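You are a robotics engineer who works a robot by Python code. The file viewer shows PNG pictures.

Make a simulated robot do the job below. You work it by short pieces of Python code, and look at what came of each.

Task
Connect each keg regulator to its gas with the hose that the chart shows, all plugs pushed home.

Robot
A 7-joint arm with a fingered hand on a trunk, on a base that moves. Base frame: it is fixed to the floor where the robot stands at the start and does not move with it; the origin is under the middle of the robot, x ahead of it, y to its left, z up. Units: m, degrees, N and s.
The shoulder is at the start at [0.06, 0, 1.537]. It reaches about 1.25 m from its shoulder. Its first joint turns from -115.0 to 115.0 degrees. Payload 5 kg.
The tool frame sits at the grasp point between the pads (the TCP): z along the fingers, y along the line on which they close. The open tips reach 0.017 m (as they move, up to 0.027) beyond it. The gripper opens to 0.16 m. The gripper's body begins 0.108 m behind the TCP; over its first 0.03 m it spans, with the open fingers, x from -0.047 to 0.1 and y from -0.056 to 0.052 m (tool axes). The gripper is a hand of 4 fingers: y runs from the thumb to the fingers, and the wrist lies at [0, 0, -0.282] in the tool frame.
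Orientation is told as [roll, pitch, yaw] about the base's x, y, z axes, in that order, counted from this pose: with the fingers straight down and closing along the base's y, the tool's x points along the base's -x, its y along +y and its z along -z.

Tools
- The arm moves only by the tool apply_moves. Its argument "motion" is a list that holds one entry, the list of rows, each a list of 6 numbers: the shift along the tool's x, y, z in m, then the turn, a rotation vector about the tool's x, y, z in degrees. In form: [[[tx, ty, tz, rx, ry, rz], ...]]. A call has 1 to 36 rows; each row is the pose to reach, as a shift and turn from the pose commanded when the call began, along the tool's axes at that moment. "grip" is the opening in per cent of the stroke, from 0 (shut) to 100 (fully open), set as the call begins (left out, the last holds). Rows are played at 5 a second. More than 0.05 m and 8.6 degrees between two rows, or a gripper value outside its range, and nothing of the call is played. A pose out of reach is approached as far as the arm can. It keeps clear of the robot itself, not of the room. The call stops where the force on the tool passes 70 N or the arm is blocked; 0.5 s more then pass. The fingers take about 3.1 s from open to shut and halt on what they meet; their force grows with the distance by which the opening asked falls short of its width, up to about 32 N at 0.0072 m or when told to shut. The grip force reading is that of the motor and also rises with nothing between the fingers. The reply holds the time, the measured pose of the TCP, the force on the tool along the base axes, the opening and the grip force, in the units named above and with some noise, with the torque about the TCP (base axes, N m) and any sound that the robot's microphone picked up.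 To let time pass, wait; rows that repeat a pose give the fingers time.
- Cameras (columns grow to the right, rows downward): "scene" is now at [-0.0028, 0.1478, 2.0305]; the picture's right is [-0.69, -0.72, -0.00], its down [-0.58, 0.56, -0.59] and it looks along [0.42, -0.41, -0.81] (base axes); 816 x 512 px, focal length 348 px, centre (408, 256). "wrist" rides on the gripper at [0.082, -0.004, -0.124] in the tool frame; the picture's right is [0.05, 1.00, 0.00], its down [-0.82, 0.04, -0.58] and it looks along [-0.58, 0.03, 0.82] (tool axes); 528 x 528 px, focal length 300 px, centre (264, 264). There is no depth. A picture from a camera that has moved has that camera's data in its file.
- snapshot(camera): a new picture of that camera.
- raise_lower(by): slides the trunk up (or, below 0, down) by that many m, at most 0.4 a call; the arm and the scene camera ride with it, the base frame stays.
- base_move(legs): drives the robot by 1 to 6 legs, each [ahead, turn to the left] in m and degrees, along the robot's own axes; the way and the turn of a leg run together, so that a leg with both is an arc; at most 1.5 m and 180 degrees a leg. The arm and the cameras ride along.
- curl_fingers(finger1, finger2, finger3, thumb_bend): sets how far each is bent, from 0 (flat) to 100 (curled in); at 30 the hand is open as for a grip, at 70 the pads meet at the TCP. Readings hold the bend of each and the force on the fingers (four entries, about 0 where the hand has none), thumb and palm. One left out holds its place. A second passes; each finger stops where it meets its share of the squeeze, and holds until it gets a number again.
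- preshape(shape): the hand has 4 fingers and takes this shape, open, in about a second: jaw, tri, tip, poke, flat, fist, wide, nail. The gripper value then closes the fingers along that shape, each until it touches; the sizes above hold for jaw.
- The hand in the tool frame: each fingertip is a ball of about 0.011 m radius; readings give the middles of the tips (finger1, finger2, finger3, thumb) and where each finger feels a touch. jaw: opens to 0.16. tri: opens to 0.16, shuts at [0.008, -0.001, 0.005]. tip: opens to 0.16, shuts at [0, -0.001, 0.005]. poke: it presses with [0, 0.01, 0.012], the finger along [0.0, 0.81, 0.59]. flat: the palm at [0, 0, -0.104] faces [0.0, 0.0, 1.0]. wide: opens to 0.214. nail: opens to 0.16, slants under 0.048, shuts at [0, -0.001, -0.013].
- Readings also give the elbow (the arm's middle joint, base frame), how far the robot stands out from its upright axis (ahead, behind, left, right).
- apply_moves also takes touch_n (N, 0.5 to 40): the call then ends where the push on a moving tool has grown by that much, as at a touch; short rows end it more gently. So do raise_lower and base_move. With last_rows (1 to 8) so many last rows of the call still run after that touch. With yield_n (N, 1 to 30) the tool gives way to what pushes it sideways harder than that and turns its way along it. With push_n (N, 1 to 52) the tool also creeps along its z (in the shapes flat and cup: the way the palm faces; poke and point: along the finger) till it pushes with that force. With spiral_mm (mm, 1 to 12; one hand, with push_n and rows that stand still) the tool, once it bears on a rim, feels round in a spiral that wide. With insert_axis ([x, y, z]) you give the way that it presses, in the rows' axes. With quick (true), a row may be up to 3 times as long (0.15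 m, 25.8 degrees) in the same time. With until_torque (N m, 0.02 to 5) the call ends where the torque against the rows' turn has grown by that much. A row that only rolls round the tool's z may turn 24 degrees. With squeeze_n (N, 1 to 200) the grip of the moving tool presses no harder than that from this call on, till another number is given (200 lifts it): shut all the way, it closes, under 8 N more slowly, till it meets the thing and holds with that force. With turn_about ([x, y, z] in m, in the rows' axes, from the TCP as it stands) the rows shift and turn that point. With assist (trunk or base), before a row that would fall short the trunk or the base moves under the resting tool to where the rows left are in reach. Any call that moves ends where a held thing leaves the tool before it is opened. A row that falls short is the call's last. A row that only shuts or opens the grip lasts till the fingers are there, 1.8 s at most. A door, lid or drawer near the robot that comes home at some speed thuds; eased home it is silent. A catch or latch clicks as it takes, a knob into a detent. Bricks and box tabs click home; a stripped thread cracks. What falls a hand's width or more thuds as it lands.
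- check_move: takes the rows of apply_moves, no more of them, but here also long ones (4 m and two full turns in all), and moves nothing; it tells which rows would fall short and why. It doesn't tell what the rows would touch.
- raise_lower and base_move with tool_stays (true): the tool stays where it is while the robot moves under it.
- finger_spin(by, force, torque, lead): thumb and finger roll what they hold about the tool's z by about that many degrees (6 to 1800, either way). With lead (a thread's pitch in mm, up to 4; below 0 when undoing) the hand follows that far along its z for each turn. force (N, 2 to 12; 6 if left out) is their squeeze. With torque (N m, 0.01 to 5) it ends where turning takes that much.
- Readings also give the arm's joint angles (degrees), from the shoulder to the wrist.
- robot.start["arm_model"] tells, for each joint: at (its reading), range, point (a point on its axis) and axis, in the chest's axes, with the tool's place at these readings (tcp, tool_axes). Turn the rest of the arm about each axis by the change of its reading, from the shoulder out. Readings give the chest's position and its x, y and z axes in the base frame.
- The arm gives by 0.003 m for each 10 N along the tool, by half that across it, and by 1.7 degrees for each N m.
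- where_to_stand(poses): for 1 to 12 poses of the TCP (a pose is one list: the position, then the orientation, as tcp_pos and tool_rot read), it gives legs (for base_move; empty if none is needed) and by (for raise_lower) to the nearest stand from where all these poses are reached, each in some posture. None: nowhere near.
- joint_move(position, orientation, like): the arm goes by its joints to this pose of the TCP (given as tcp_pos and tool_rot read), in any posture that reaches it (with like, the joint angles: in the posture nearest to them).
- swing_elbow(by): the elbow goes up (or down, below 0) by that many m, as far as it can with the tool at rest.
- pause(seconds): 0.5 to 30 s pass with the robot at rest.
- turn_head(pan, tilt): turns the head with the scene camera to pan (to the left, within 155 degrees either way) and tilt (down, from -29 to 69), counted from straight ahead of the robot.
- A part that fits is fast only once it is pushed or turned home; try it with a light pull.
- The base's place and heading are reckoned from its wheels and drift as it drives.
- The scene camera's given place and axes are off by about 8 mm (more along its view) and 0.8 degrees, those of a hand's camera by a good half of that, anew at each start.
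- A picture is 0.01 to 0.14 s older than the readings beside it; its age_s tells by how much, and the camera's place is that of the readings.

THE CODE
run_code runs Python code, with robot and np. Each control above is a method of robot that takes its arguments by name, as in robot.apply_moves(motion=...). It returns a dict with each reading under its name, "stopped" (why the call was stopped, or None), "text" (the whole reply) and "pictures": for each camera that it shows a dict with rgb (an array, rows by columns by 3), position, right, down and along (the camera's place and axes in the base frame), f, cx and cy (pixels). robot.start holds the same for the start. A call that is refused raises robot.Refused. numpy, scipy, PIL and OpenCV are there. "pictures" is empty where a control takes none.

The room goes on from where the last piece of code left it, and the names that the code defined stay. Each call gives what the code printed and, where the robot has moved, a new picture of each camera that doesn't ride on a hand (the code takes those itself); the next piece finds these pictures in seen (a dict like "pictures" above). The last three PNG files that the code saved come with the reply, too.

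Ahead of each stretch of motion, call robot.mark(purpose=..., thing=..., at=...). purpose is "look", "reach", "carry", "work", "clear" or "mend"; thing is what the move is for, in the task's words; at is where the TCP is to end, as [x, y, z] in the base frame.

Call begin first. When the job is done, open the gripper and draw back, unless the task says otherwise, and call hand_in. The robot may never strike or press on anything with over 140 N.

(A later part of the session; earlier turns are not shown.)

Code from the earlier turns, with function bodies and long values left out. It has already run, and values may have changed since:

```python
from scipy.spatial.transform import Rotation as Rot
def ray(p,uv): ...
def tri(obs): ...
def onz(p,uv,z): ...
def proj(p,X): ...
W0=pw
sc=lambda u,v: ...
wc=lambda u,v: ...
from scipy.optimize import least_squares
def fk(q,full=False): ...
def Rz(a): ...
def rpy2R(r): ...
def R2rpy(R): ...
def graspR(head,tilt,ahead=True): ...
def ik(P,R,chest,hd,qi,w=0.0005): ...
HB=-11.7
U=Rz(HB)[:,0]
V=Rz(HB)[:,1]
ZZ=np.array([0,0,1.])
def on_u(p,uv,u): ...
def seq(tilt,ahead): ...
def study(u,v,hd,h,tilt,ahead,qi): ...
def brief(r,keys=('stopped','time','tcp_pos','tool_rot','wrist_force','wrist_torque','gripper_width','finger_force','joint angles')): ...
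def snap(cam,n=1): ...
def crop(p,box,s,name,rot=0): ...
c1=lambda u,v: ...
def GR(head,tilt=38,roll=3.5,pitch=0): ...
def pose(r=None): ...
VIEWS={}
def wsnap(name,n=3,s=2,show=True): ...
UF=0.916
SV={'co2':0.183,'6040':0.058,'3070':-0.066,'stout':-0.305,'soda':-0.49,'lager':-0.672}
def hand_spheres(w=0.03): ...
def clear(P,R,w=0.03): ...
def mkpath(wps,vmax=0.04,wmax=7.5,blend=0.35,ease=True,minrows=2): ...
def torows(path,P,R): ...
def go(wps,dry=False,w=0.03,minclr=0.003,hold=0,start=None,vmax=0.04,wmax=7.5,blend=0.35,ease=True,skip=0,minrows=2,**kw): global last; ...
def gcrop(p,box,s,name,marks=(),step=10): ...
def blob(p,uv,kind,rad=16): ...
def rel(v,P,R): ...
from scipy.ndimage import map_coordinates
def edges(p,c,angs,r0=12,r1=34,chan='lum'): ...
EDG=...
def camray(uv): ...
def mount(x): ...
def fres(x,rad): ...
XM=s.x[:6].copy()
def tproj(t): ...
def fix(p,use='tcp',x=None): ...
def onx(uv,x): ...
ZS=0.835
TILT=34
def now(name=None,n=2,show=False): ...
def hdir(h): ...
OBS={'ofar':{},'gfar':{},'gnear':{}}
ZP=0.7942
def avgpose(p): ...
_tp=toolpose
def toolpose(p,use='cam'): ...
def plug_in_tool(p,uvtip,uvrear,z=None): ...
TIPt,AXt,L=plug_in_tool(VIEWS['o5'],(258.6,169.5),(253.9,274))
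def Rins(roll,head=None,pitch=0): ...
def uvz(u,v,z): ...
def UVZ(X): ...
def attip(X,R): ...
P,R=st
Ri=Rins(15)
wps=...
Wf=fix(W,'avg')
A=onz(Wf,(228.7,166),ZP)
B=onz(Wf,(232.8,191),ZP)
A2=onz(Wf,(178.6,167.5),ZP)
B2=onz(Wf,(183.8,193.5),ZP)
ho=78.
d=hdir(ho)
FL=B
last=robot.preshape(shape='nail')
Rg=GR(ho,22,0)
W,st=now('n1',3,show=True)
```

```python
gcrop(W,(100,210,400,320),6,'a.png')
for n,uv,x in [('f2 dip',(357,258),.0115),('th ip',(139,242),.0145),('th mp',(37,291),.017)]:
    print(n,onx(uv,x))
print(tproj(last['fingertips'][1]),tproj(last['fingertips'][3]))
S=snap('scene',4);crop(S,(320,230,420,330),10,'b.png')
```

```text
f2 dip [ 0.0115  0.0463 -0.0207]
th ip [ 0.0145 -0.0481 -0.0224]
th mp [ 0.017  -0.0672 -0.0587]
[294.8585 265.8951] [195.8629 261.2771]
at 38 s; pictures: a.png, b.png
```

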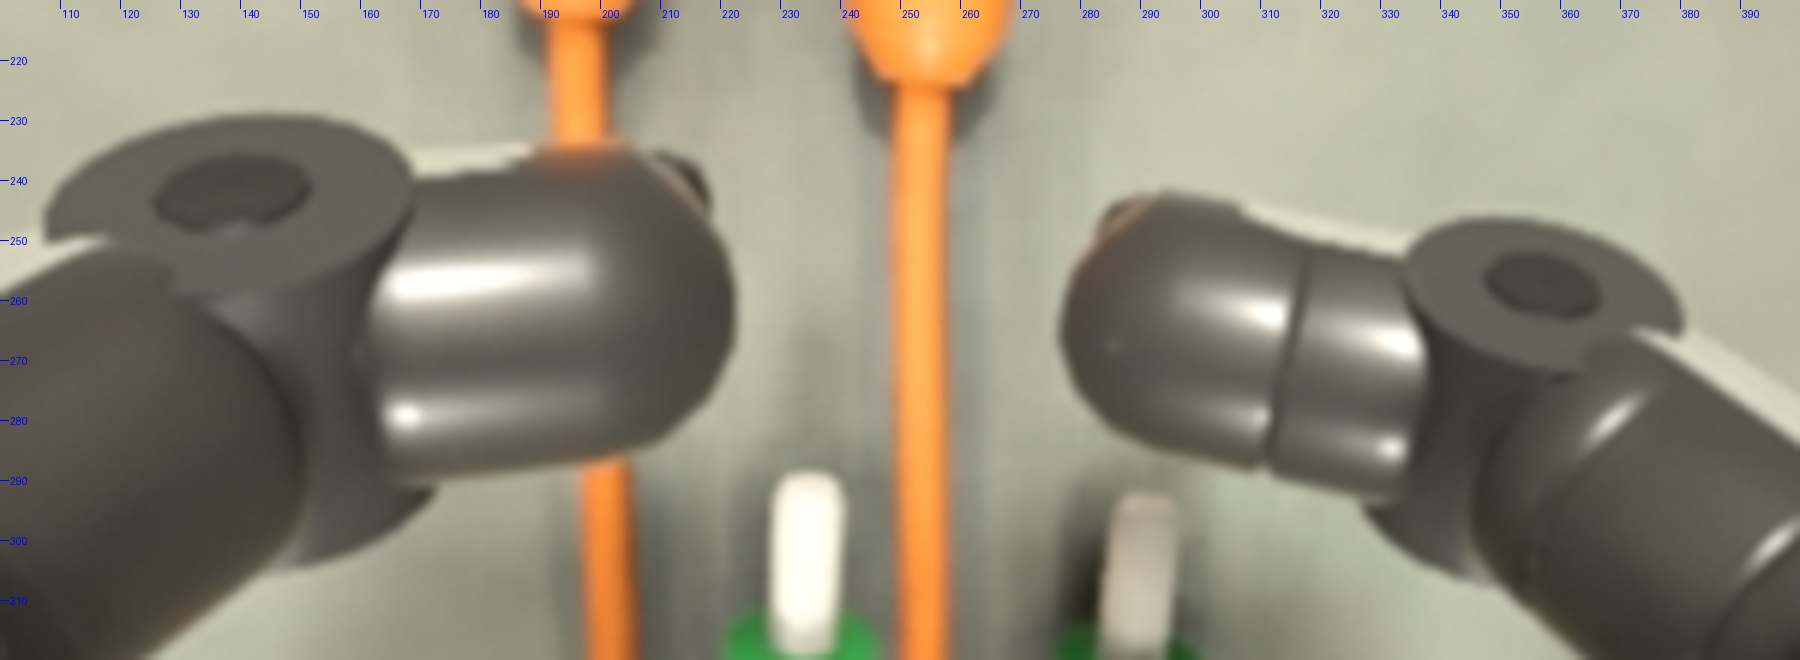

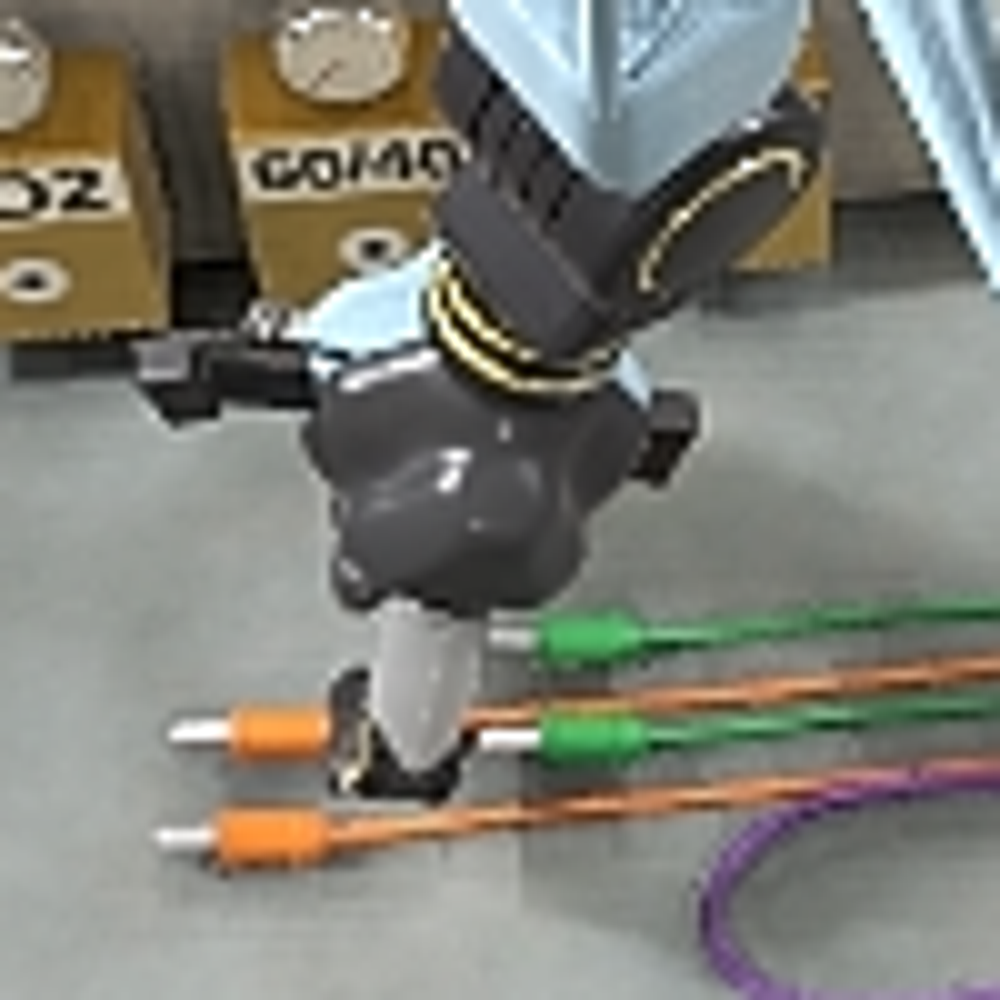

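```python
Sx=S;P,R=toolpose(W,'avg')
for uv in [(386,274),(389,271),(386,278),(335,267),(338,271)]:
    o,dd=ray(Sx,uv);t=((P-o)@R[:,1])/(dd@R[:,1]);print(uv,R.T@(o+dd*t-P))
last=robot.curl_fingers(finger1=0,finger2=64,finger3=100,thumb_bend=64);print(last['text'])
W,st=now('n2',3,show=True)
S=snap('scene',4);crop(S,(320,230,420,330),8,'b.png')
```

```text
(386, 274) [-0.041  0.    -0.141]
(389, 271) [-0.0446  0.     -0.1581]
(386, 278) [-0.048   0.     -0.1209]
(335, 267) [ 0.1127 -0.     -0.1352]
(338, 271) [ 0.1     0.     -0.1183]
time: 39.0
tcp_pos: [0.7466, -0.0921, 0.8352]
tool_rot: [-0.1, 22.0, -102.1]
wrist_force: [1.1, 0.3, -0.5]
mean force: [-0.09, 0.26, -0.07]
wrist_torque: [0.0, -0.02, -0.01]
gripper_width: 0.1291
finger_force: 0.0
shape: fingers
bend: [1.0, 71.0, 41.0, 65.0]
finger forces: [0.0, 0.0, 0.0, 0.0, 0.0, 0.0]
fingertips: [[0.0302, 0.1239, -0.0138], [-0.0001, 0.0139, -0.0006], [-0.0304, 0.0656, 0.0133], [0.0006, -0.0165, -0.0029]]
joint angles: [-21.1, 59.4, -2.7, 107.0, -103.2, -23.6, 126.0]
elbow: [0.5756, -0.1999, 1.5353]
trunk travel left (down, up): [-0.671, 0.319]
robot x, y, heading: [0.069, -0.2527, -11.8]
stands out: [0.77, 0.31, 0.35, 0.35]
chest position: [0.0693, -0.2562, 1.3184]
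chest axes: [[0.9786, -0.2059, -0.0001], [0.2059, 0.9786, -0.0002], [0.0002, 0.0002, 1.0]]
head pan, tilt: [-5.1, 52.0]
stops so far: 1, the hardest at 79 N
at 39 s; pictures: scene, w.png, b.png
```

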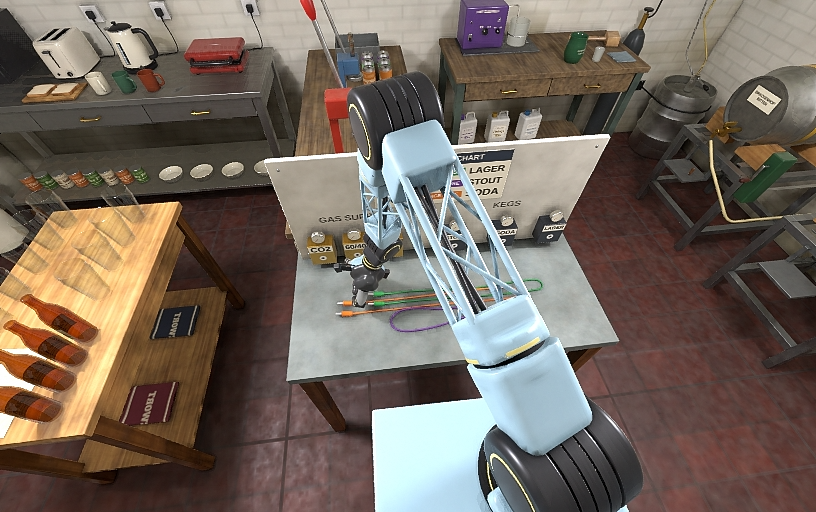

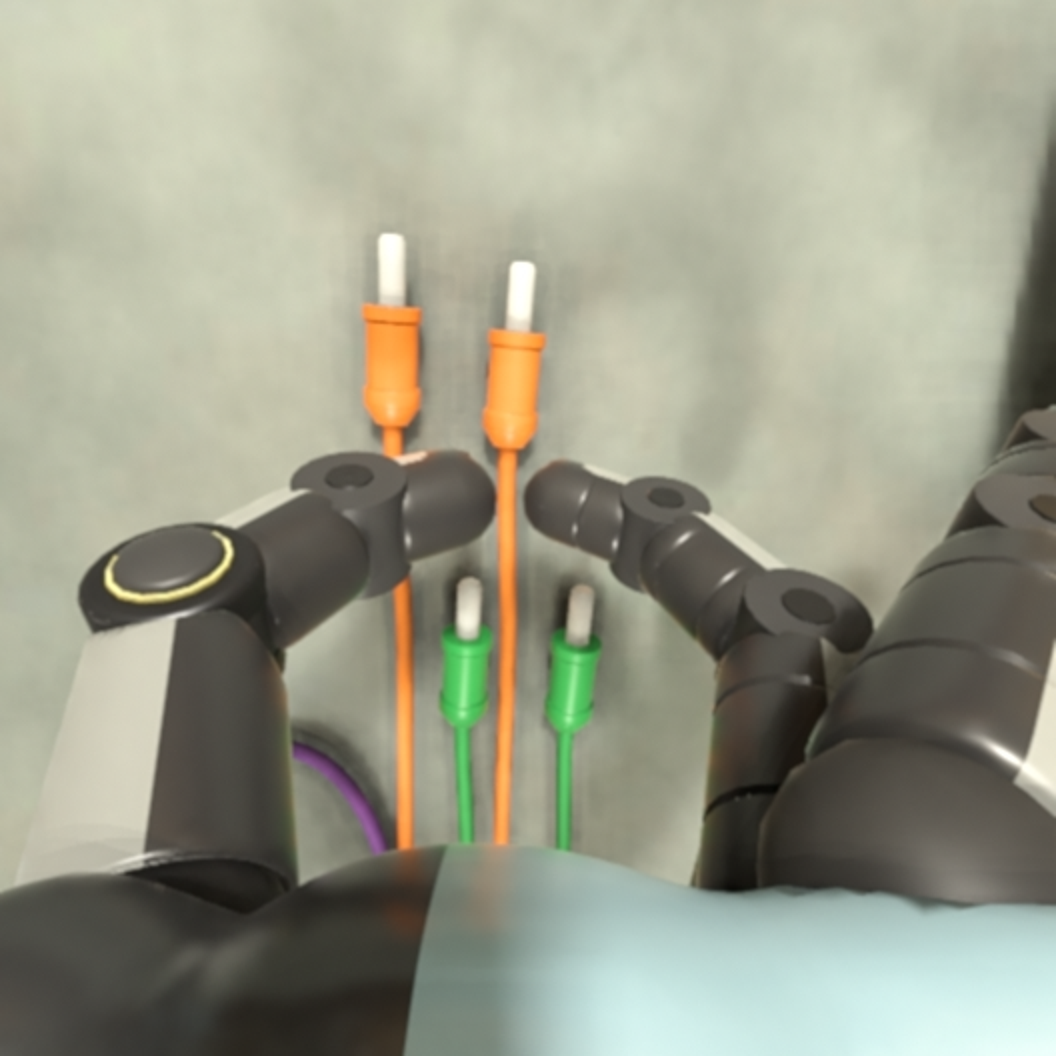

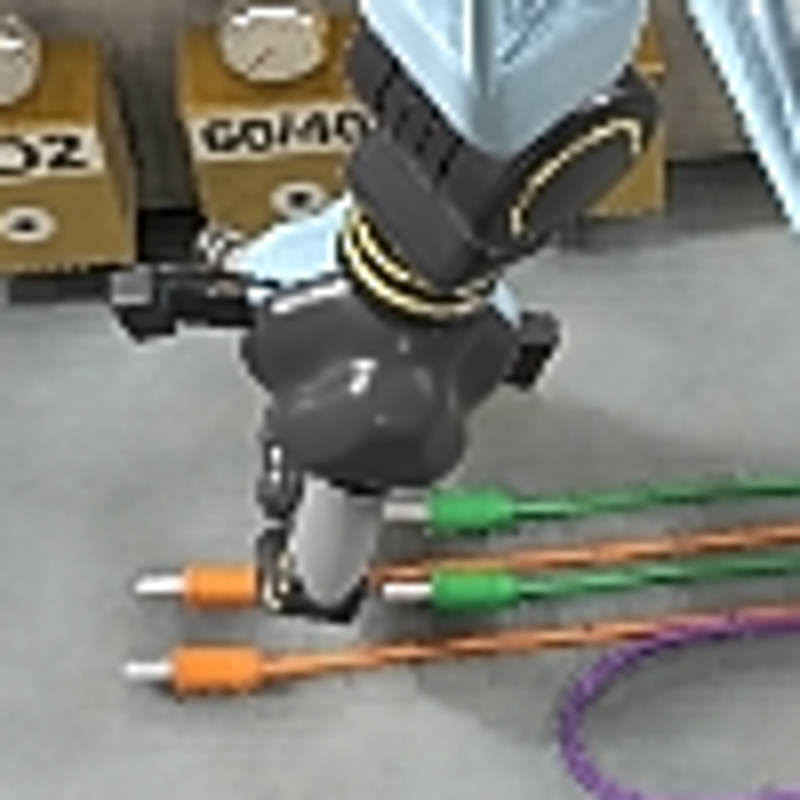

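```python
last=robot.pause(seconds=1.6);print(last['text'])
W,st=now('n3',3,show=True)
```

```text
time: 40.6
tcp_pos: [0.7466, -0.0921, 0.8352]
tool_rot: [-0.1, 22.0, -102.1]
wrist_force: [0.3, 0.0, -0.2]
mean force: [-0.46, -0.02, 0.01]
wrist_torque: [0.02, -0.01, 0.01]
gripper_width: 0.1381
finger_force: 0.1
shape: fingers
bend: [1.0, 64.0, 81.0, 64.0]
finger forces: [0.0, 0.0, 0.0, 0.0, 0.1, 0.1]
fingertips: [[0.0302, 0.1246, -0.0154], [-0.0003, 0.023, 0.0055], [-0.0303, -0.015, -0.0063], [-0.0002, -0.0252, 0.0038]]
joint angles: [-21.1, 59.4, -2.7, 107.0, -103.2, -23.6, 126.0]
elbow: [0.5756, -0.1999, 1.5353]
trunk travel left (down, up): [-0.671, 0.319]
robot x, y, heading: [0.069, -0.2527, -11.8]
stands out: [0.77, 0.31, 0.35, 0.35]
chest position: [0.0693, -0.2562, 1.3184]
chest axes: [[0.9786, -0.2059, -0.0001], [0.2059, 0.9786, -0.0002], [0.0002, 0.0002, 1.0]]
head pan, tilt: [-5.1, 52.0]
stops so far: 1, the hardest at 79 N
at 41 s; pictures: scene, w.png
```

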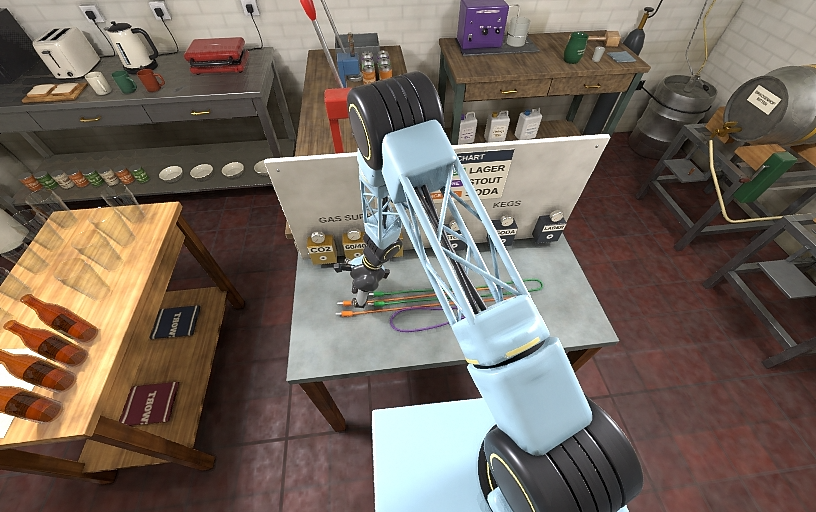

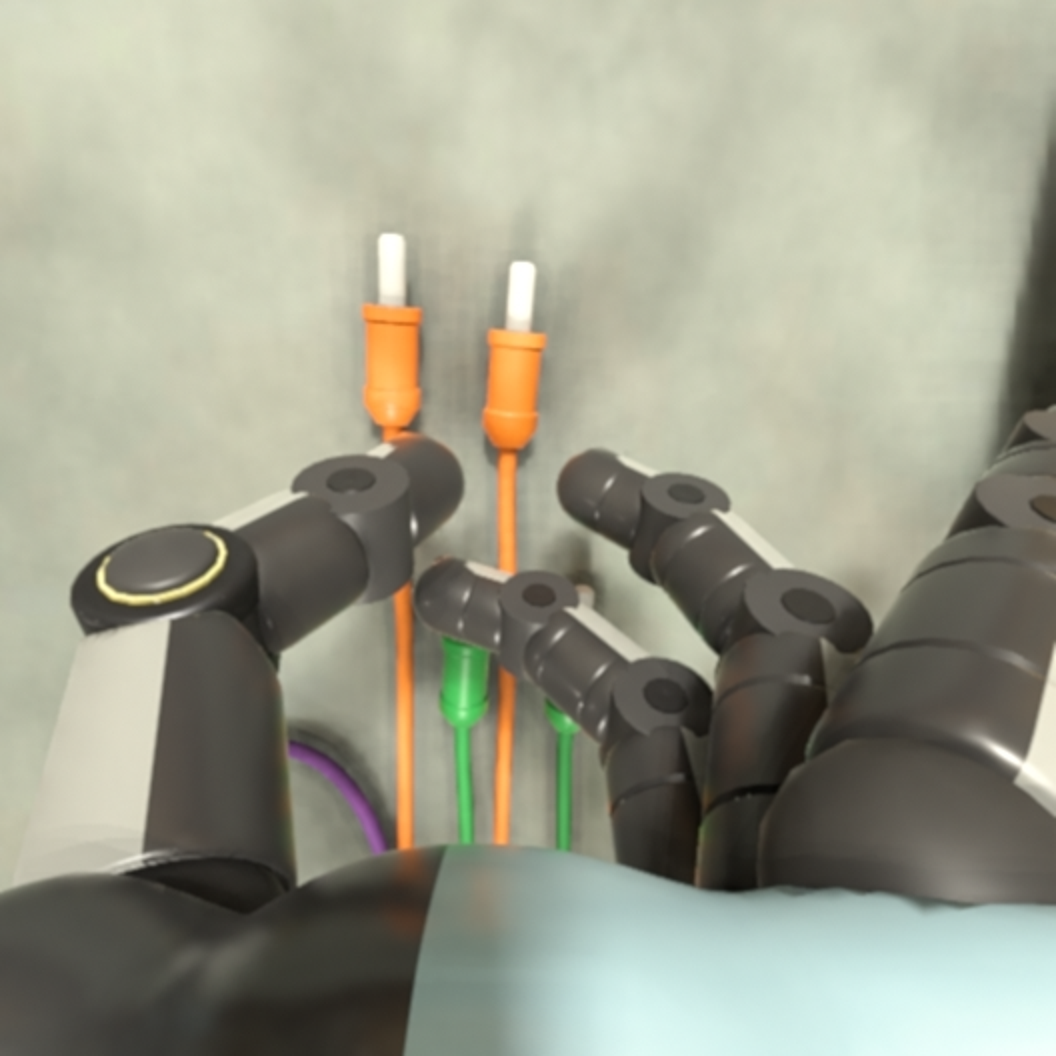

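```python
last=robot.pause(seconds=1.2);print(last['bend'],last['fingertips'],last['finger forces'])
W,st=now('n4',3,show=True)
```

```text
[0.0, 64.0, 89.0, 64.0] [[0.0302, 0.1246, -0.0154], [-0.0003, 0.023, 0.0055], [-0.0302, -0.025, -0.0259], [-0.0002, -0.0252, 0.0038]] [0.1, 0.0, 0.0, 0.0, 0.0, 0.0]
at 42 s; pictures: scene, w.png
```

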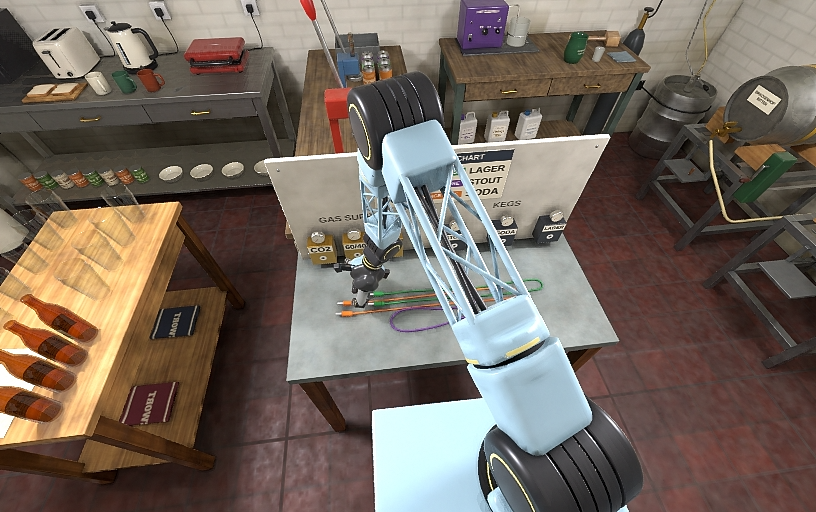

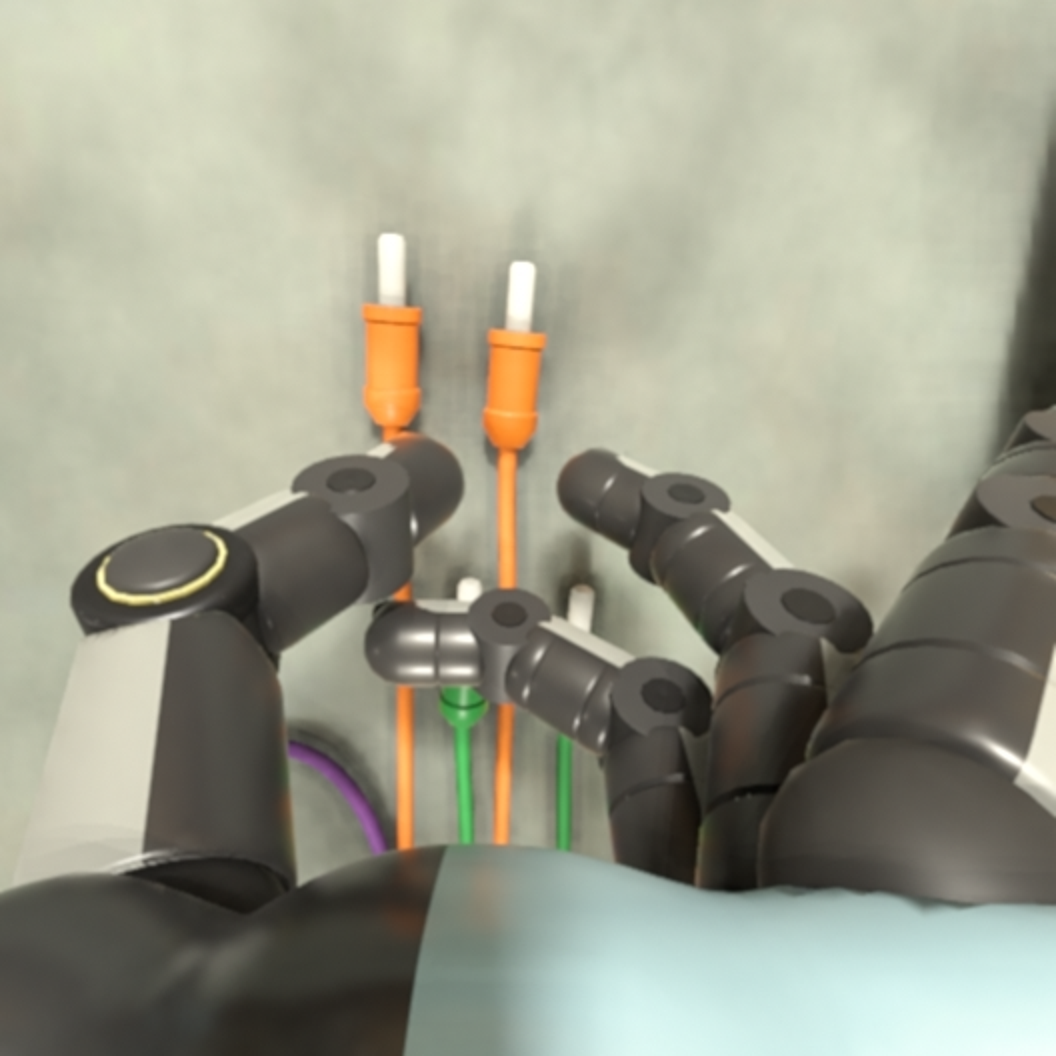

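```python
ZT=0.781
def hand_spheres(w=0.03):
    sp=[]
    chains=[[(.0302,.1246,-.0154),(.03,.04,-.104)],[(-.03,-.02,-.04),(-.03,.0,-.035),(-.03,.04,-.048),(-.03,.04,-.104)],
            [(0,w/2+.011,.006),(0,w/2+.029,-.012),(0,.057,-.051),(0,.04,-.104)],[(0,-w/2-.012,.004),(0,-w/2-.021,-.019),(0,-.058,-.053),(0,-.04,-.104)]]
    for ch in chains:
        sp.append((np.array(ch[0]),0.011))
        for a,b in zip(ch[:-1],ch[1:]):
            for t in(.34,.67,1):sp.append((np.array(a)*(1-t)+np.array(b)*t,0.013))
    for x in(-.035,.035):
        for y in(-.04,.04):
            for z in(-.12,-.16):sp.append((np.array([x,y,z]),0.018))
    sp+=[(np.array([.09,0,-.125]),.022),(np.array([0,0,-.22]),.05),(np.array([0,0,-.282]),.07)]
    return sp
TILT=43;ROLL=-3.0
Wf=fix(W,'avg')
A=onz(Wf,(261,131),ZP);FL=onz(Wf,(258.8,167),ZP);B=onz(Wf,(254,224),ZP);ho=np.degrees(np.arctan2(*(A-B)[[1,0]]));print(UVZ(FL),ho)
d=hdir(ho);Rg=GR(ho,TILT,ROLL);PIN=np.array([0,-0.0005,0.0047])
Pb=FL-0.040*d;Pb[2]=ZT+0.014+0.016
robot.mark(purpose='mend',thing='orange hose plug',at=[float(x) for x in FL-0.019*d])
go([(Pb-Rg@PIN,Rg)],start=toolpose(W,'avg'),vmax=0.01,wmax=3.5,hold=1)
print(last['bend'],last['fingertips'],last['finger forces'])
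W,st=now('n5',3,show=True)
```

```text
[0.7505 0.1053 0.7942] 76.48628168971386
9 rows, clearance {'table': np.float64(0.0167), 'board/blocks': np.float64(0.0288)}
{'stopped': None, 'time': 43.9, 'tcp_pos': [0.7479, -0.09, 0.8154], 'tool_rot': [-4.1, 42.7, -106.2], 'wrist_force': [0.3, 0.2, -0.9], 'wrist_torque': [0.0, -0.02, -0.03], 'gripper_width': 0.1386, 'finger_force': 0.1, 'joint angles': [-5.2, 67.3, 6.6, 104.7, -94.1, -36.6, 107.0]}
[0.0, 64.0, 100.0, 64.0] [[0.0302, 0.1246, -0.0154], [-0.0003, 0.023, 0.0055], [-0.0302, -0.0254, -0.053], [-0.0002, -0.0252, 0.0038]] [0.1, 0.0, 0.1, 0.0, 0.0, 0.1]
at 44 s; pictures: scene, w.png
```

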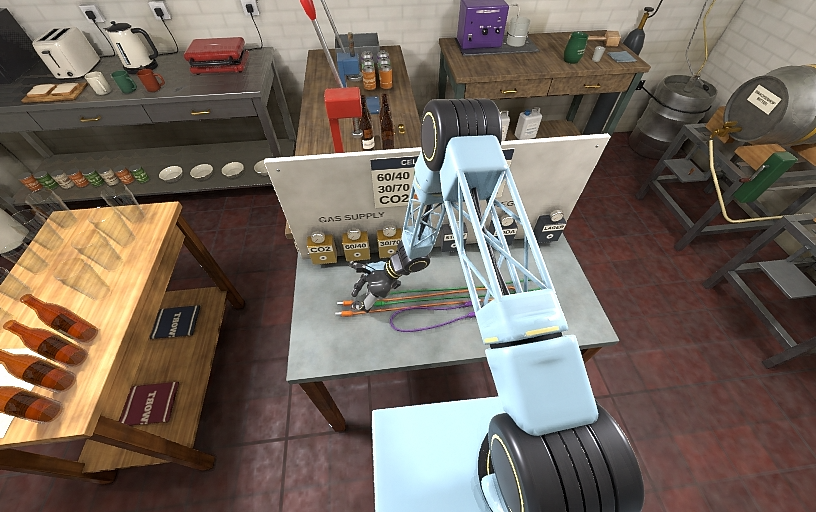

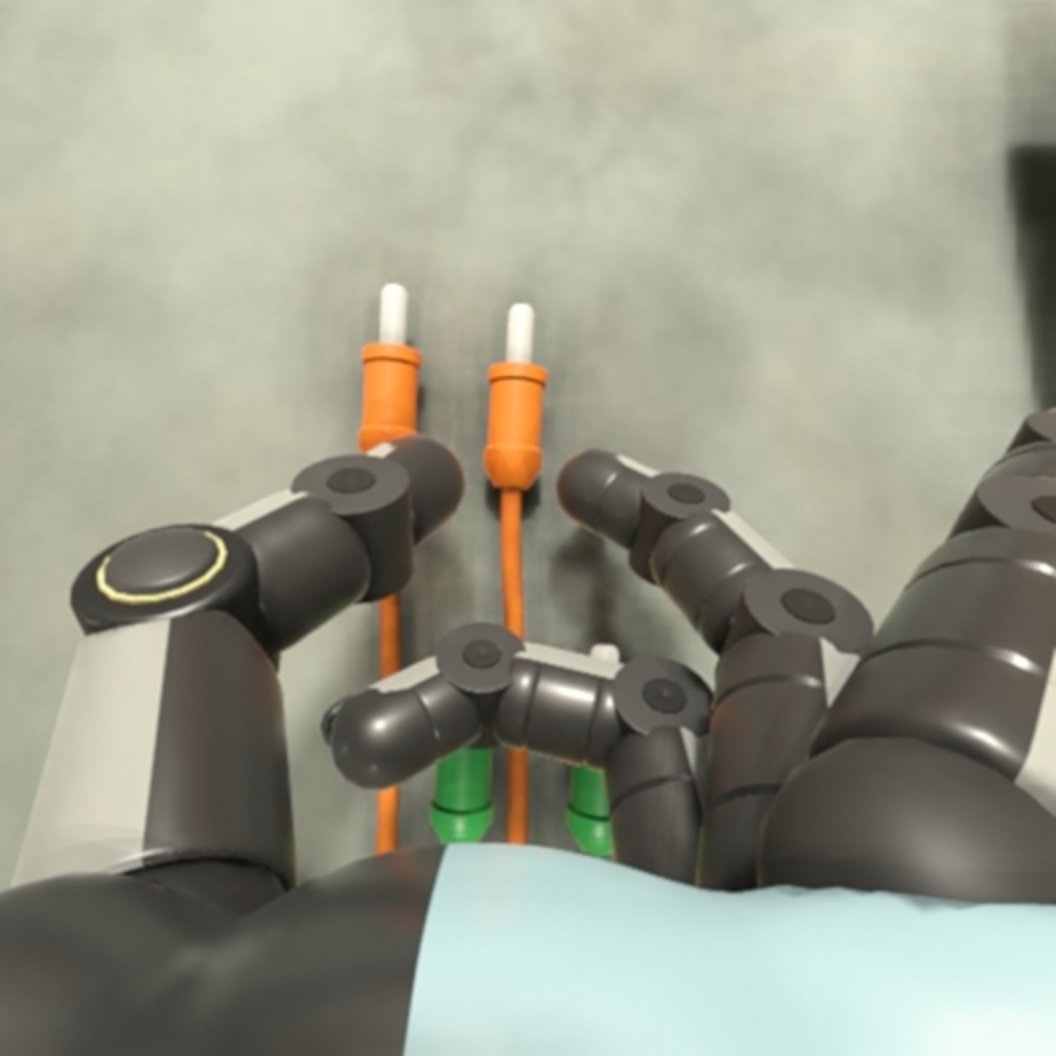

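```python
print(onx((241,327),-0.0185),onx((331,347),-0.017))
P,R=st
go([(P-0.022*ZZ,R)],start=st,vmax=0.004,touch_n=3,ease=False)
print(last['finger forces'],last.get('touch'),last['fingertips'])
W,st=now('n6',show=False);print(st[0],R2rpy(st[1]),'pin',st[0]+st[1]@PIN)
P,R=toolpose(W,'avg')
print([round((P+R@np.array(t))[2],4) for t in last['fingertips']],[None if t is None else round((P+R@np.array(t))[2],4) for t in (last.get('touch') or [])])
gcrop(W,(150,110,350,400),4,'a.png')
```

```text
[-0.0185 -0.0033 -0.037 ] [-0.017   0.0356 -0.0471]
6 rows, clearance {'table': np.float64(-0.0059), 'board/blocks': np.float64(0.0297)}
{'stopped': "stopped in row 6: the force on the tool changed by as much as was asked; the commanded pose now lies on the row's line, as far along as the tool got", 'time': 45.6, 'tcp_pos': [0.7455, -0.0923, 0.7987], 'tool_rot': [-4.1, 42.7, -106.2], 'wrist_force': [-0.2, -0.4, 1.6], 'wrist_torque': [-0.02, -0.03, 0.0], 'gripper_width': 0.1387, 'finger_force': 0.8, 'joint angles': [-5.1, 69.0, 6.5, 103.8, -93.3, -36.6, 105.7]}
[0.0, 0.8, 0.2, 0.1, 0.0, 0.0] [None, [-0.0062, 0.0211, 0.0193], None, None] [[0.0302, 0.1246, -0.0154], [-0.0003, 0.023, 0.0055], [-0.0302, -0.0254, -0.053], [-0.0002, -0.0252, 0.0038]]
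[ 0.7469 -0.0901  0.8   ] [  -4.0207   42.8244 -106.1576] pin [ 0.747  -0.0868  0.7966]
[np.float64(0.8247), np.float64(0.7939), np.float64(0.819), np.float64(0.7978)] [None, np.float64(0.7799), None, None]
at 46 s; pictures: scene, a.png
```

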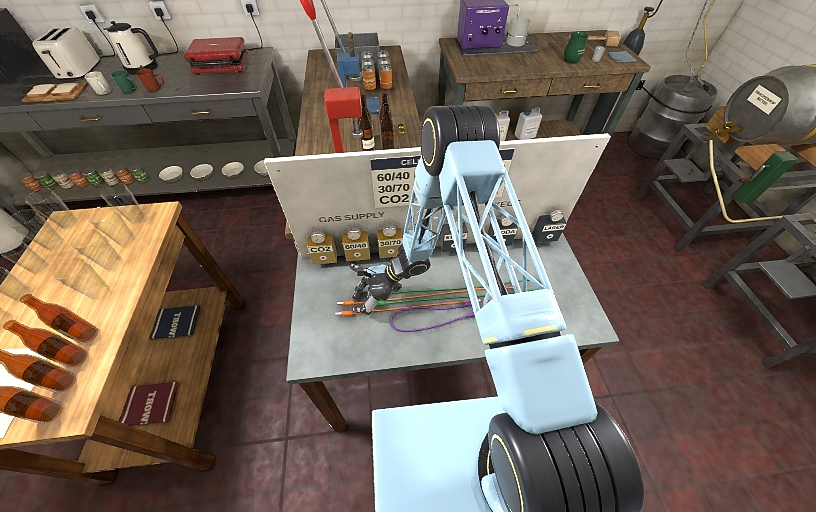

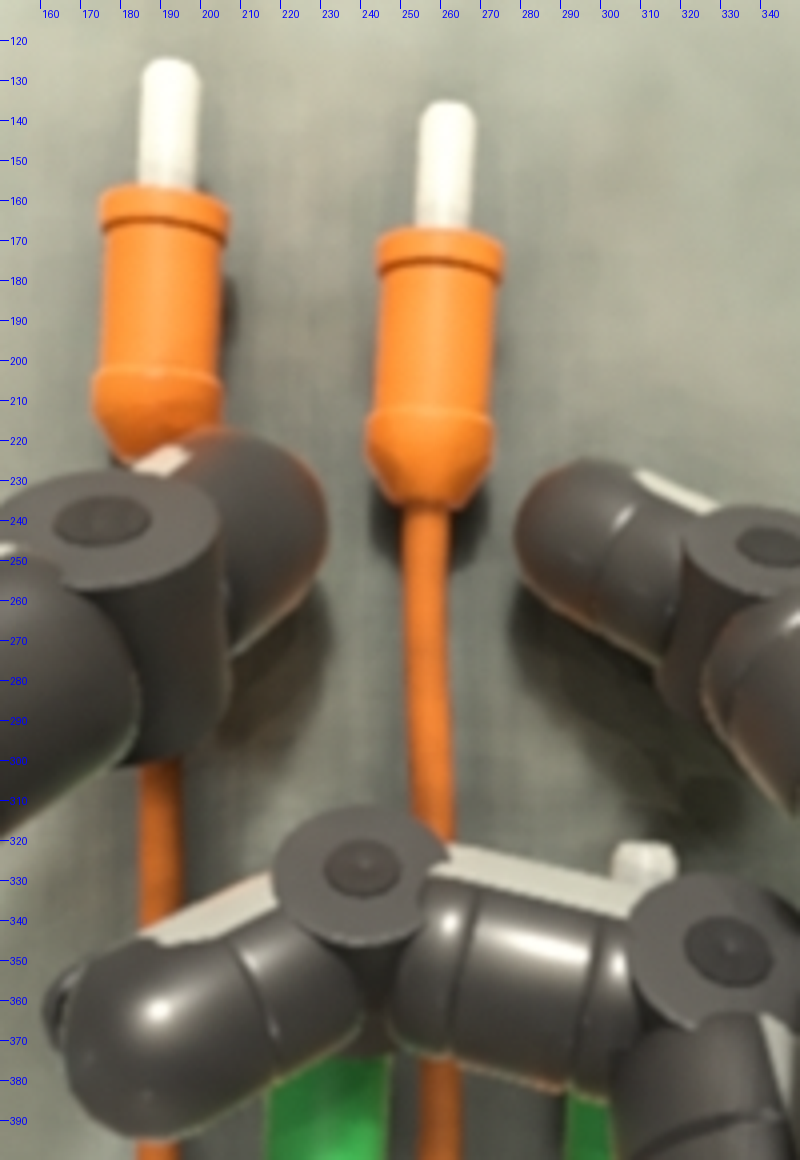

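```python
def addobs(name,views,X,kind='white',rad=24):
    for v in views:
        uv=proj(fix(VIEWS[v],'avg'),X);b,ar=blob(VIEWS[v],uv,kind,rad);OBS.setdefault(name,{})[v]=b;print(name,v,b,b-uv,round(ar))
addobs('gfar',['s1','n1'],np.array([0.7646,-0.1422,0.794]));addobs('gnear',['s1','n1'],np.array([0.7271,-0.1335,0.7946]))
addobs('ofar2',['s1','n1','n4','n5','n6'],uvz(0.7503,0.116,0.7942));addobs('onear2',['s1','n1','n4','n5','n6'],uvz(0.7112,0.122,0.7942))
OBS['co2']={'o1':(484.9,140.9),'s1':(447.85,37.68)};OBS['6040']={'c0':(359.8,54.8),'s1':(479.58,213.45)}
EDG+=[(edges(VIEWS['n4'],(299,244),range(115,235,10)),VIEWS['n4']['tips'][1],0,None),(edges(VIEWS['n4'],(207,241),range(-40,60,10)),VIEWS['n4']['tips'][3],1,None),
      (edges(VIEWS['n1'],(298,265),range(160,260,10)),VIEWS['n1']['tips'][1],0,None),(edges(VIEWS['n1'],(196,261),range(-70,20,10)),VIEWS['n1']['tips'][3],1,None),
      (edges(VIEWS['n5'],(188,372),range(200,300,10),r0=14,r1=28),VIEWS['n5']['tips'][2],0,None)]
def BA(zprior=None,verbose=True):
    names=list(OBS);vs=sorted({v for o in OBS.values() for v in o})
    X0=[tri([(fix(VIEWS[v],'avg'),uv) for v,uv in OBS[n].items()])[0] if len(OBS[n])>1 else None for n in names]
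    TP={v:toolpose(VIEWS[v],'avg') for v in vs};ne=len(EDG)
    def f(x):
        C_,Rc_=mount(x[:6]);o=[x[:3]/.005,x[3:6]/np.radians(.45),[(x[6]-.0105)/.001,(x[7]-.0125)/.001]]
        de=x[8:8+3*ne].reshape(-1,3);o.append((de/[.0004,.0009,.0008]).ravel())
        for (e,t,k,_),dd in zip(EDG,de):
            v=Rc_.T@(np.array(t)+dd-C_);dist=np.linalg.norm(v);o.append(300*(np.arccos(camray(e)@v/dist)-np.arcsin(x[6+k]/dist))/1.0)
        k0=8+3*ne;Xs=x[k0:k0+3*len(names)].reshape(-1,3);dv=x[k0+3*len(names):].reshape(-1,6)
        o.append((dv/([.0008]*3+[np.radians(.07)]*3)).ravel())
        for n,X in zip(names,Xs):
            if zprior and n[0] in 'ogp' and n not in SV:o.append([(X[2]-zprior)/.001])
            for v,uv in OBS[n].items():
                P,R=TP[v];j=vs.index(v);P=P+dv[j,:3];R=Rot.from_rotvec(dv[j,3:]).as_matrix()@R
                c=Rc_.T@(R.T@(X-P)-C_);o.append((264+300*c[:2]/c[2]-np.array(uv))/.5)
        return np.concatenate(o)
    x0=np.r_[XM,.0105,.0125,np.zeros(3*ne),np.ravel(X0),np.zeros(6*len(vs))]
    s=least_squares(f,x0,x_scale=.001);x=s.x;k0=8+3*ne
    Xs=dict(zip(names,x[k0:k0+3*len(names)].reshape(-1,3)))
    if verbose:
        print('cost',round(2*s.cost,1),'n',len(s.fun)-len(x),'mount',x[:3],np.degrees(x[3:6]),'radii',x[6:8])
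        for n in names:print('  ',n,UVZ(Xs[n]))
    return x[:6],Xs
BA();xm,Xs=BA(0.789)
```

```text
gfar s1 [285.9325 295.2144] [-2.2705  0.8563] 179
gfar n1 [290.3171 305.7237] [-1.5269  0.2647] 221
gnear s1 [239.4561 302.8327] [-2.2453  0.0311] 174
gnear n1 [234.4103 303.0533] [-1.2879  1.0095] 284
ofar2 s1 [230.4593 177.6536] [-0.8523 -1.1278] 195
ofar2 n1 [260.3529 145.4118] [ 1.4103 -2.9795] 333
ofar2 n4 [260.4936 146.4328] [ 1.2102 -2.1545] 365
ofar2 n5 [259.9997 165.5137] [ 1.6308 -3.9021] 289
ofar2 n6 [261.3802 150.5983] [ 2.9932 -4.5365] 354
onear2 s1 [180.3257 179.1628] [-0.8818 -0.9936] 197
onear2 n1 [195.3123 131.9128] [ 1.0997 -2.2852] 355
onear2 n4 [195.5018 132.1574] [ 0.9251 -2.1607] 354
onear2 n5 [196.2459 155.4684] [ 1.3861 -3.9828] 289
onear2 n6 [191.8293 139.8776] [ 2.5708 -4.5235] 367
cost 46.1 n 157 mount [ 0.0016  0.0038 -0.0087] [ 0.1523  0.2274 -0.6377] radii [0.01   0.0125]
   ofar [0.7524 0.1191 0.7978]
   gfar [0.7768 0.0157 0.7957]
   gnear [0.7385 0.0168 0.7967]
   ofar2 [0.751  0.1174 0.7963]
   onear2 [0.7121 0.123  0.797 ]
   co2 [0.9317 0.1852 0.8182]
   6040 [0.9122 0.0511 0.8436]
cost 73.5 n 162 mount [ 0.0005  0.0036 -0.0073] [ 0.2126  0.4571 -0.6077] radii [0.0098 0.0129]
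   ofar [0.7529 0.1214 0.7897]
   gfar [0.7778 0.0149 0.7895]
   gnear [0.7386 0.016  0.7901]
   ofar2 [0.7515 0.119  0.7893]
   onear2 [0.7115 0.1248 0.7899]
   co2 [0.9334 0.1863 0.816 ]
   6040 [0.9154 0.051  0.8391]
at 46 s; pictures: none, as the robot has not moved
```

```python
def lineedge(p,a,b,n=40,hw=6,chan=1):
    g=p['rgb'][...,chan].astype(float);a=np.array(a,float);b=np.array(b,float);t=(b-a)/np.linalg.norm(b-a);nn=np.array([-t[1],t[0]]);out=[]
    for s_ in np.linspace(0,1,n):
        c=a+(b-a)*s_;rr=np.arange(-hw,hw,.1)
        v=np.mean([map_coordinates(g,[c[1]+k*t[1]+rr*nn[1]-.5,c[0]+k*t[0]+rr*nn[0]-.5],order=3,mode='nearest') for k in(-2,-1,0,1,2)],0)
        dv=np.abs(np.gradient(v));i=np.argmax(dv);lo,hi=max(i-12,0),i+13;out.append(c+nn*np.sum(rr[lo:hi]*dv[lo:hi]**2)/np.sum(dv[lo:hi]**2))
    return np.array(out)
for nm,p_,a,b in [('o1',VIEWS['o1'],(10,2.5),(490,64)),('W0',W0,(105,159),(400,237))]:
    E=lineedge(p_,a,b,hw=5);co=np.polyfit(E[:,0],E[:,1],1);print(nm,np.round(E[:,1]-np.polyval(co,E[:,0]),1))
```

```text
o1 [ 0.1  0.2  0.1  0.1  0.2  0.1  0.1 -0.1  0.   0.  -0.1 -0.1 -0.1 -0.1 -0.1 -0.2 -0.  -0.1 -0.2 -0.1 -0.2 -0.  -0.2 -0.2 -0.  -0.1 -0.1 -0.1 -0.
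  0.1 -0.1  0.  -0.1 -0.   0.2  0.3  0.2  0.1  0.   0.3]
W0 [ 0.   0.   0.1  0.   0.   0.   0.  -0.  -0.  -0.  -0.  -0.  -0.  -0.   0.  -0.1 -0.1 -0.  -0.  -0.1  0.  -0.   0.  -0.   0.   0.1 -0.   0.   0.1
  0.   0.   0.   0.   0.  -0.   0.   0.1 -0.  -0.  -0.1]
at 46 s; pictures: none, as the robot has not moved
```

```python
EDG_all=list(EDG);EDG=[EDG_all[i] for i in(0,1,6,7)]
BA();xm,Xs=BA(0.789)
XM=xm.copy();xm,Xs=BA(0.789,False);XM=xm.copy();C,Rc=mount(XM);ZP=0.789
for v,uv in [('o1',(484.9,140.9)),('s1',(447.85,37.68)),('c0',(359.8,54.8)),('s1',(479.58,213.45)),('c0',(438.5,219.6))]:print(v,UVZ(on_u(fix(VIEWS[v],'avg'),uv,0.916)))
print(tproj(VIEWS['n4']['tips'][1]),tproj(VIEWS['n4']['tips'][3]))
```

```text
cost 31.3 n 93 mount [ 0.0014  0.0038 -0.0087] [ 0.0685  0.2881 -0.3397] radii [0.0102 0.0127]
   ofar [0.7529 0.1188 0.7974]
   gfar [0.7768 0.0152 0.7956]
   gnear [0.7384 0.0165 0.7966]
   ofar2 [0.7515 0.1171 0.7961]
   onear2 [0.7126 0.1228 0.7968]
   co2 [0.9319 0.1835 0.8188]
   6040 [0.9123 0.0499 0.8437]
cost 46.0 n 98 mount [-0.0014  0.004  -0.0038] [ 0.0484  0.322  -0.3126] radii [0.0101 0.013 ]
   ofar [0.7533 0.1199 0.7895]
   gfar [0.7773 0.0152 0.7888]
   gnear [0.7387 0.0165 0.7895]
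   ofar2 [0.7518 0.1177 0.7893]
   onear2 [0.7127 0.1235 0.7898]
   co2 [0.9329 0.1841 0.8128]
   6040 [0.9136 0.0501 0.8371]
o1 [0.916  0.1731 0.8325]
s1 [0.916  0.1724 0.8316]
c0 [0.916  0.0518 0.834 ]
s1 [0.916  0.0498 0.8329]
c0 [ 0.916  -0.0696  0.8354]
[298.4524 245.0568] [204.9324 241.8822]
at 46 s; pictures: none, as the robot has not moved
```

```python
def inPIN(R):return R@PIN
W=VIEWS['n6'];Wf=fix(W,'avg');P,R=toolpose(W,'avg')
A=onz(Wf,(262,135),ZP);FL=onz(Wf,(260,170),ZP);B=onz(Wf,(256.5,237),ZP);ho=np.degrees(np.arctan2(*(A-B)[[1,0]]));print(UVZ(FL),ho,np.linalg.norm(A-B),np.linalg.norm(FL-B))
d=hdir(ho);ROLL=-0.5;Rg=GR(ho,TILT,ROLL)
f2=np.array([0,0.023,0.0055]);zf=(P+R@f2)[2]
Pt=FL-0.019*d-Rg@PIN;Pt[2]=zf+0.0002-(Rg@f2)[2]
print(Pt-P,(Pt-P)@d)
go([(Pt,Rg)],start=(P,R),vmax=0.006)
print(last['finger forces'],last.get('touch'),last['fingertips'])
W,st=now('n7',show=False);print(st[0],R2rpy(st[1]))
P,R=toolpose(W,'avg')
print([round((P+R@np.array(t))[2],4) for t in last['fingertips']],[None if t is None else round((P+R@np.array(t))[2],4) for t in (last.get('touch') or [])])
gcrop(W,(150,130,350,310),6,'a.png')
```

```text
[0.7512 0.1082 0.789 ] 76.21573142367465 0.05910002223789906 0.038184478583172
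[ 0.0066  0.0231 -0.0008] 0.02400858192042196
6 rows, clearance {'table': np.float64(0.0017), 'board/blocks': np.float64(0.0288)}
{'stopped': None, 'time': 47.3, 'tcp_pos': [0.7531, -0.0675, 0.7989], 'tool_rot': [-0.8, 43.2, -104.3], 'wrist_force': [0.1, -0.2, 0.9], 'wrist_torque': [0.03, 0.03, -0.02], 'gripper_width': 0.1386, 'finger_force': 0.9, 'joint angles': [-5.7, 69.4, 8.6, 104.0, -87.8, -34.5, 100.3]}
[0.0, 0.1, 0.0, 0.0, 1.1, 0.1] [None, None, None, [-0.008, -0.0289, 0.0162]] [[0.0302, 0.1246, -0.0154], [-0.0003, 0.023, 0.0055], [-0.0302, -0.0254, -0.053], [-0.0002, -0.0252, 0.0038]]
[ 0.7532 -0.0684  0.7987] [  -0.8013   43.1741 -104.3685]
[np.float64(0.8294), np.float64(0.7944), np.float64(0.817), np.float64(0.7962)] [None, None, None, np.float64(0.7818)]
at 47 s; pictures: scene, a.png
```

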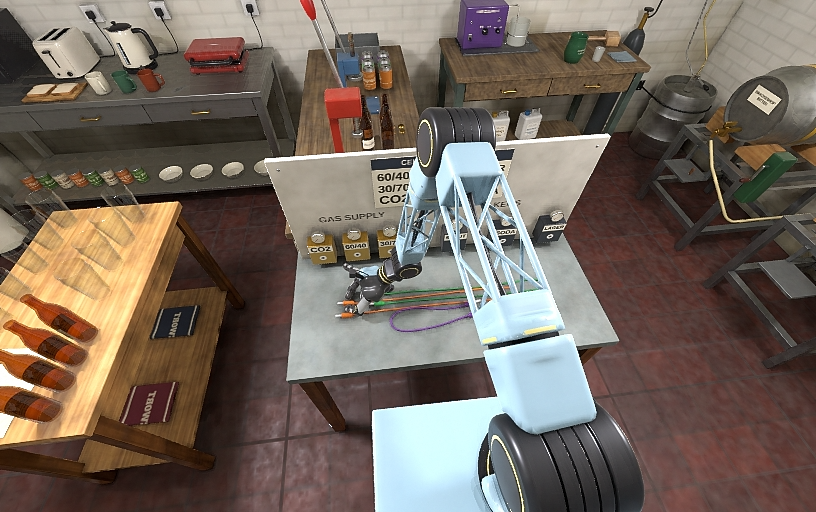

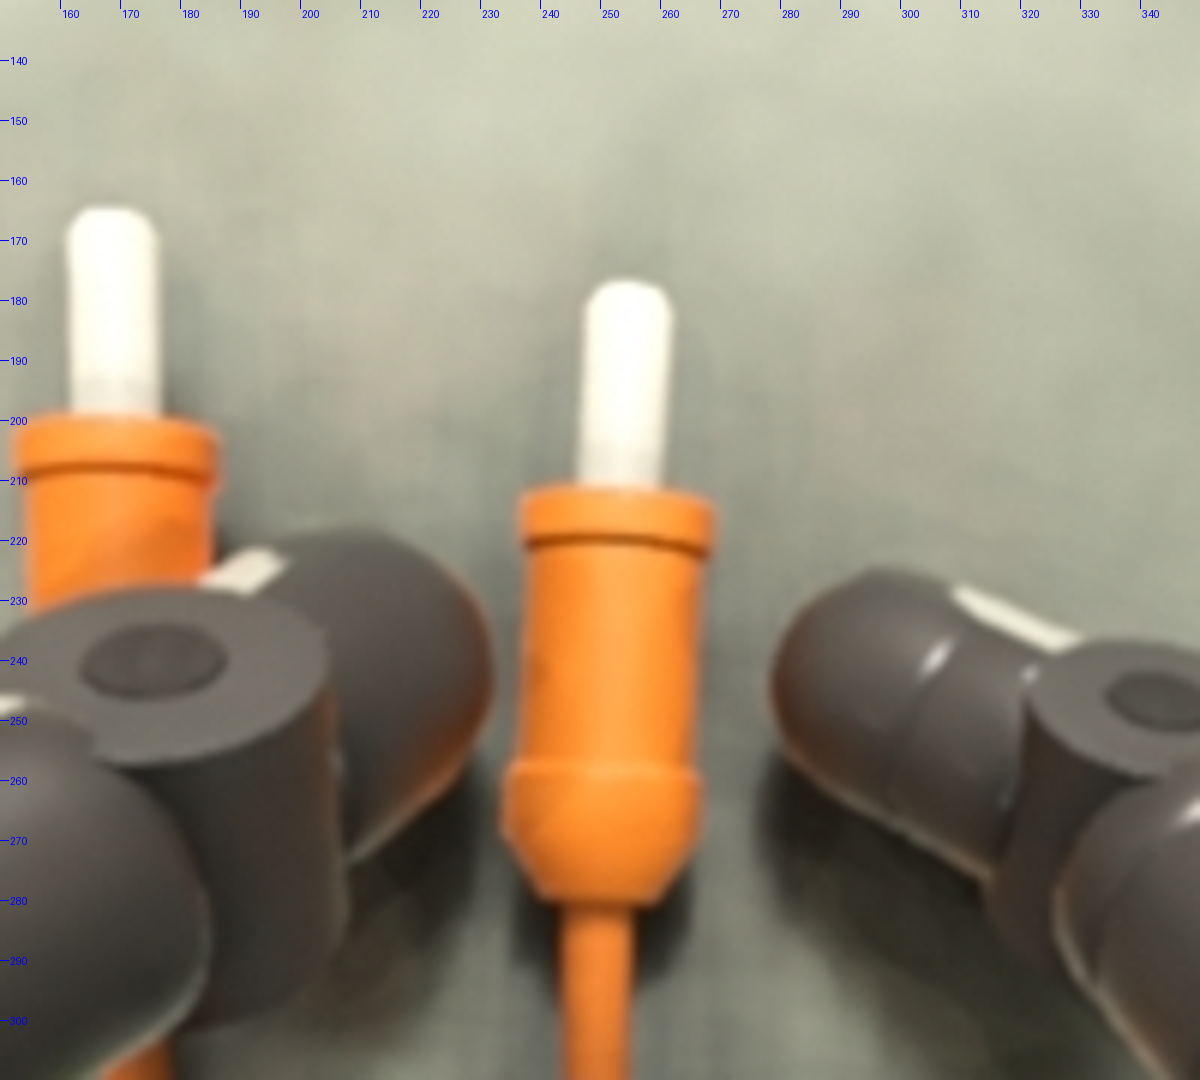

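```python
last=robot.curl_fingers(finger2=72,thumb_bend=72);print(last['text'])
W,st=now('n8',show=False);print(st[0],R2rpy(st[1]))
gcrop(W,(150,130,350,310),6,'a.png')
```

```text
time: 48.3
tcp_pos: [0.7527, -0.0687, 0.7995]
tool_rot: [-0.9, 43.3, -104.4]
wrist_force: [-0.9, -1.4, 4.8]
mean force: [-1.02, -0.46, 2.87]
wrist_torque: [0.05, 0.09, -0.01]
gripper_width: 0.1316
finger_force: 10.6
shape: fingers
bend: [0.0, 66.0, 100.0, 70.0]
finger forces: [0.0, 8.2, 0.1, 0.0, 12.9, 0.1]
fingertips: [[0.0302, 0.1246, -0.0154], [0.0005, 0.0169, 0.008], [-0.0302, -0.0254, -0.053], [0.0003, -0.0172, 0.0066]]
touch: [-, [-0.0017, 0.0106, 0.0093], -, [-0.004, -0.0119, 0.0132]]
joint angles: [-5.7, 69.2, 8.5, 104.0, -88.1, -34.5, 100.6]
elbow: [0.6069, -0.3159, 1.4538]
trunk travel left (down, up): [-0.671, 0.319]
robot x, y, heading: [0.069, -0.2527, -11.8]
stands out: [0.772, 0.31, 0.35, 0.35]
chest position: [0.0687, -0.2557, 1.315]
chest axes: [[0.9786, -0.2059, 0.0001], [0.2059, 0.9786, 0.0], [-0.0001, 0.0, 1.0]]
head pan, tilt: [-5.1, 52.0]
stops so far: 1, the hardest at 79 N
[ 0.7533 -0.0683  0.8   ] [  -0.7476   43.2231 -104.2885]
at 48 s; pictures: scene, a.png
```

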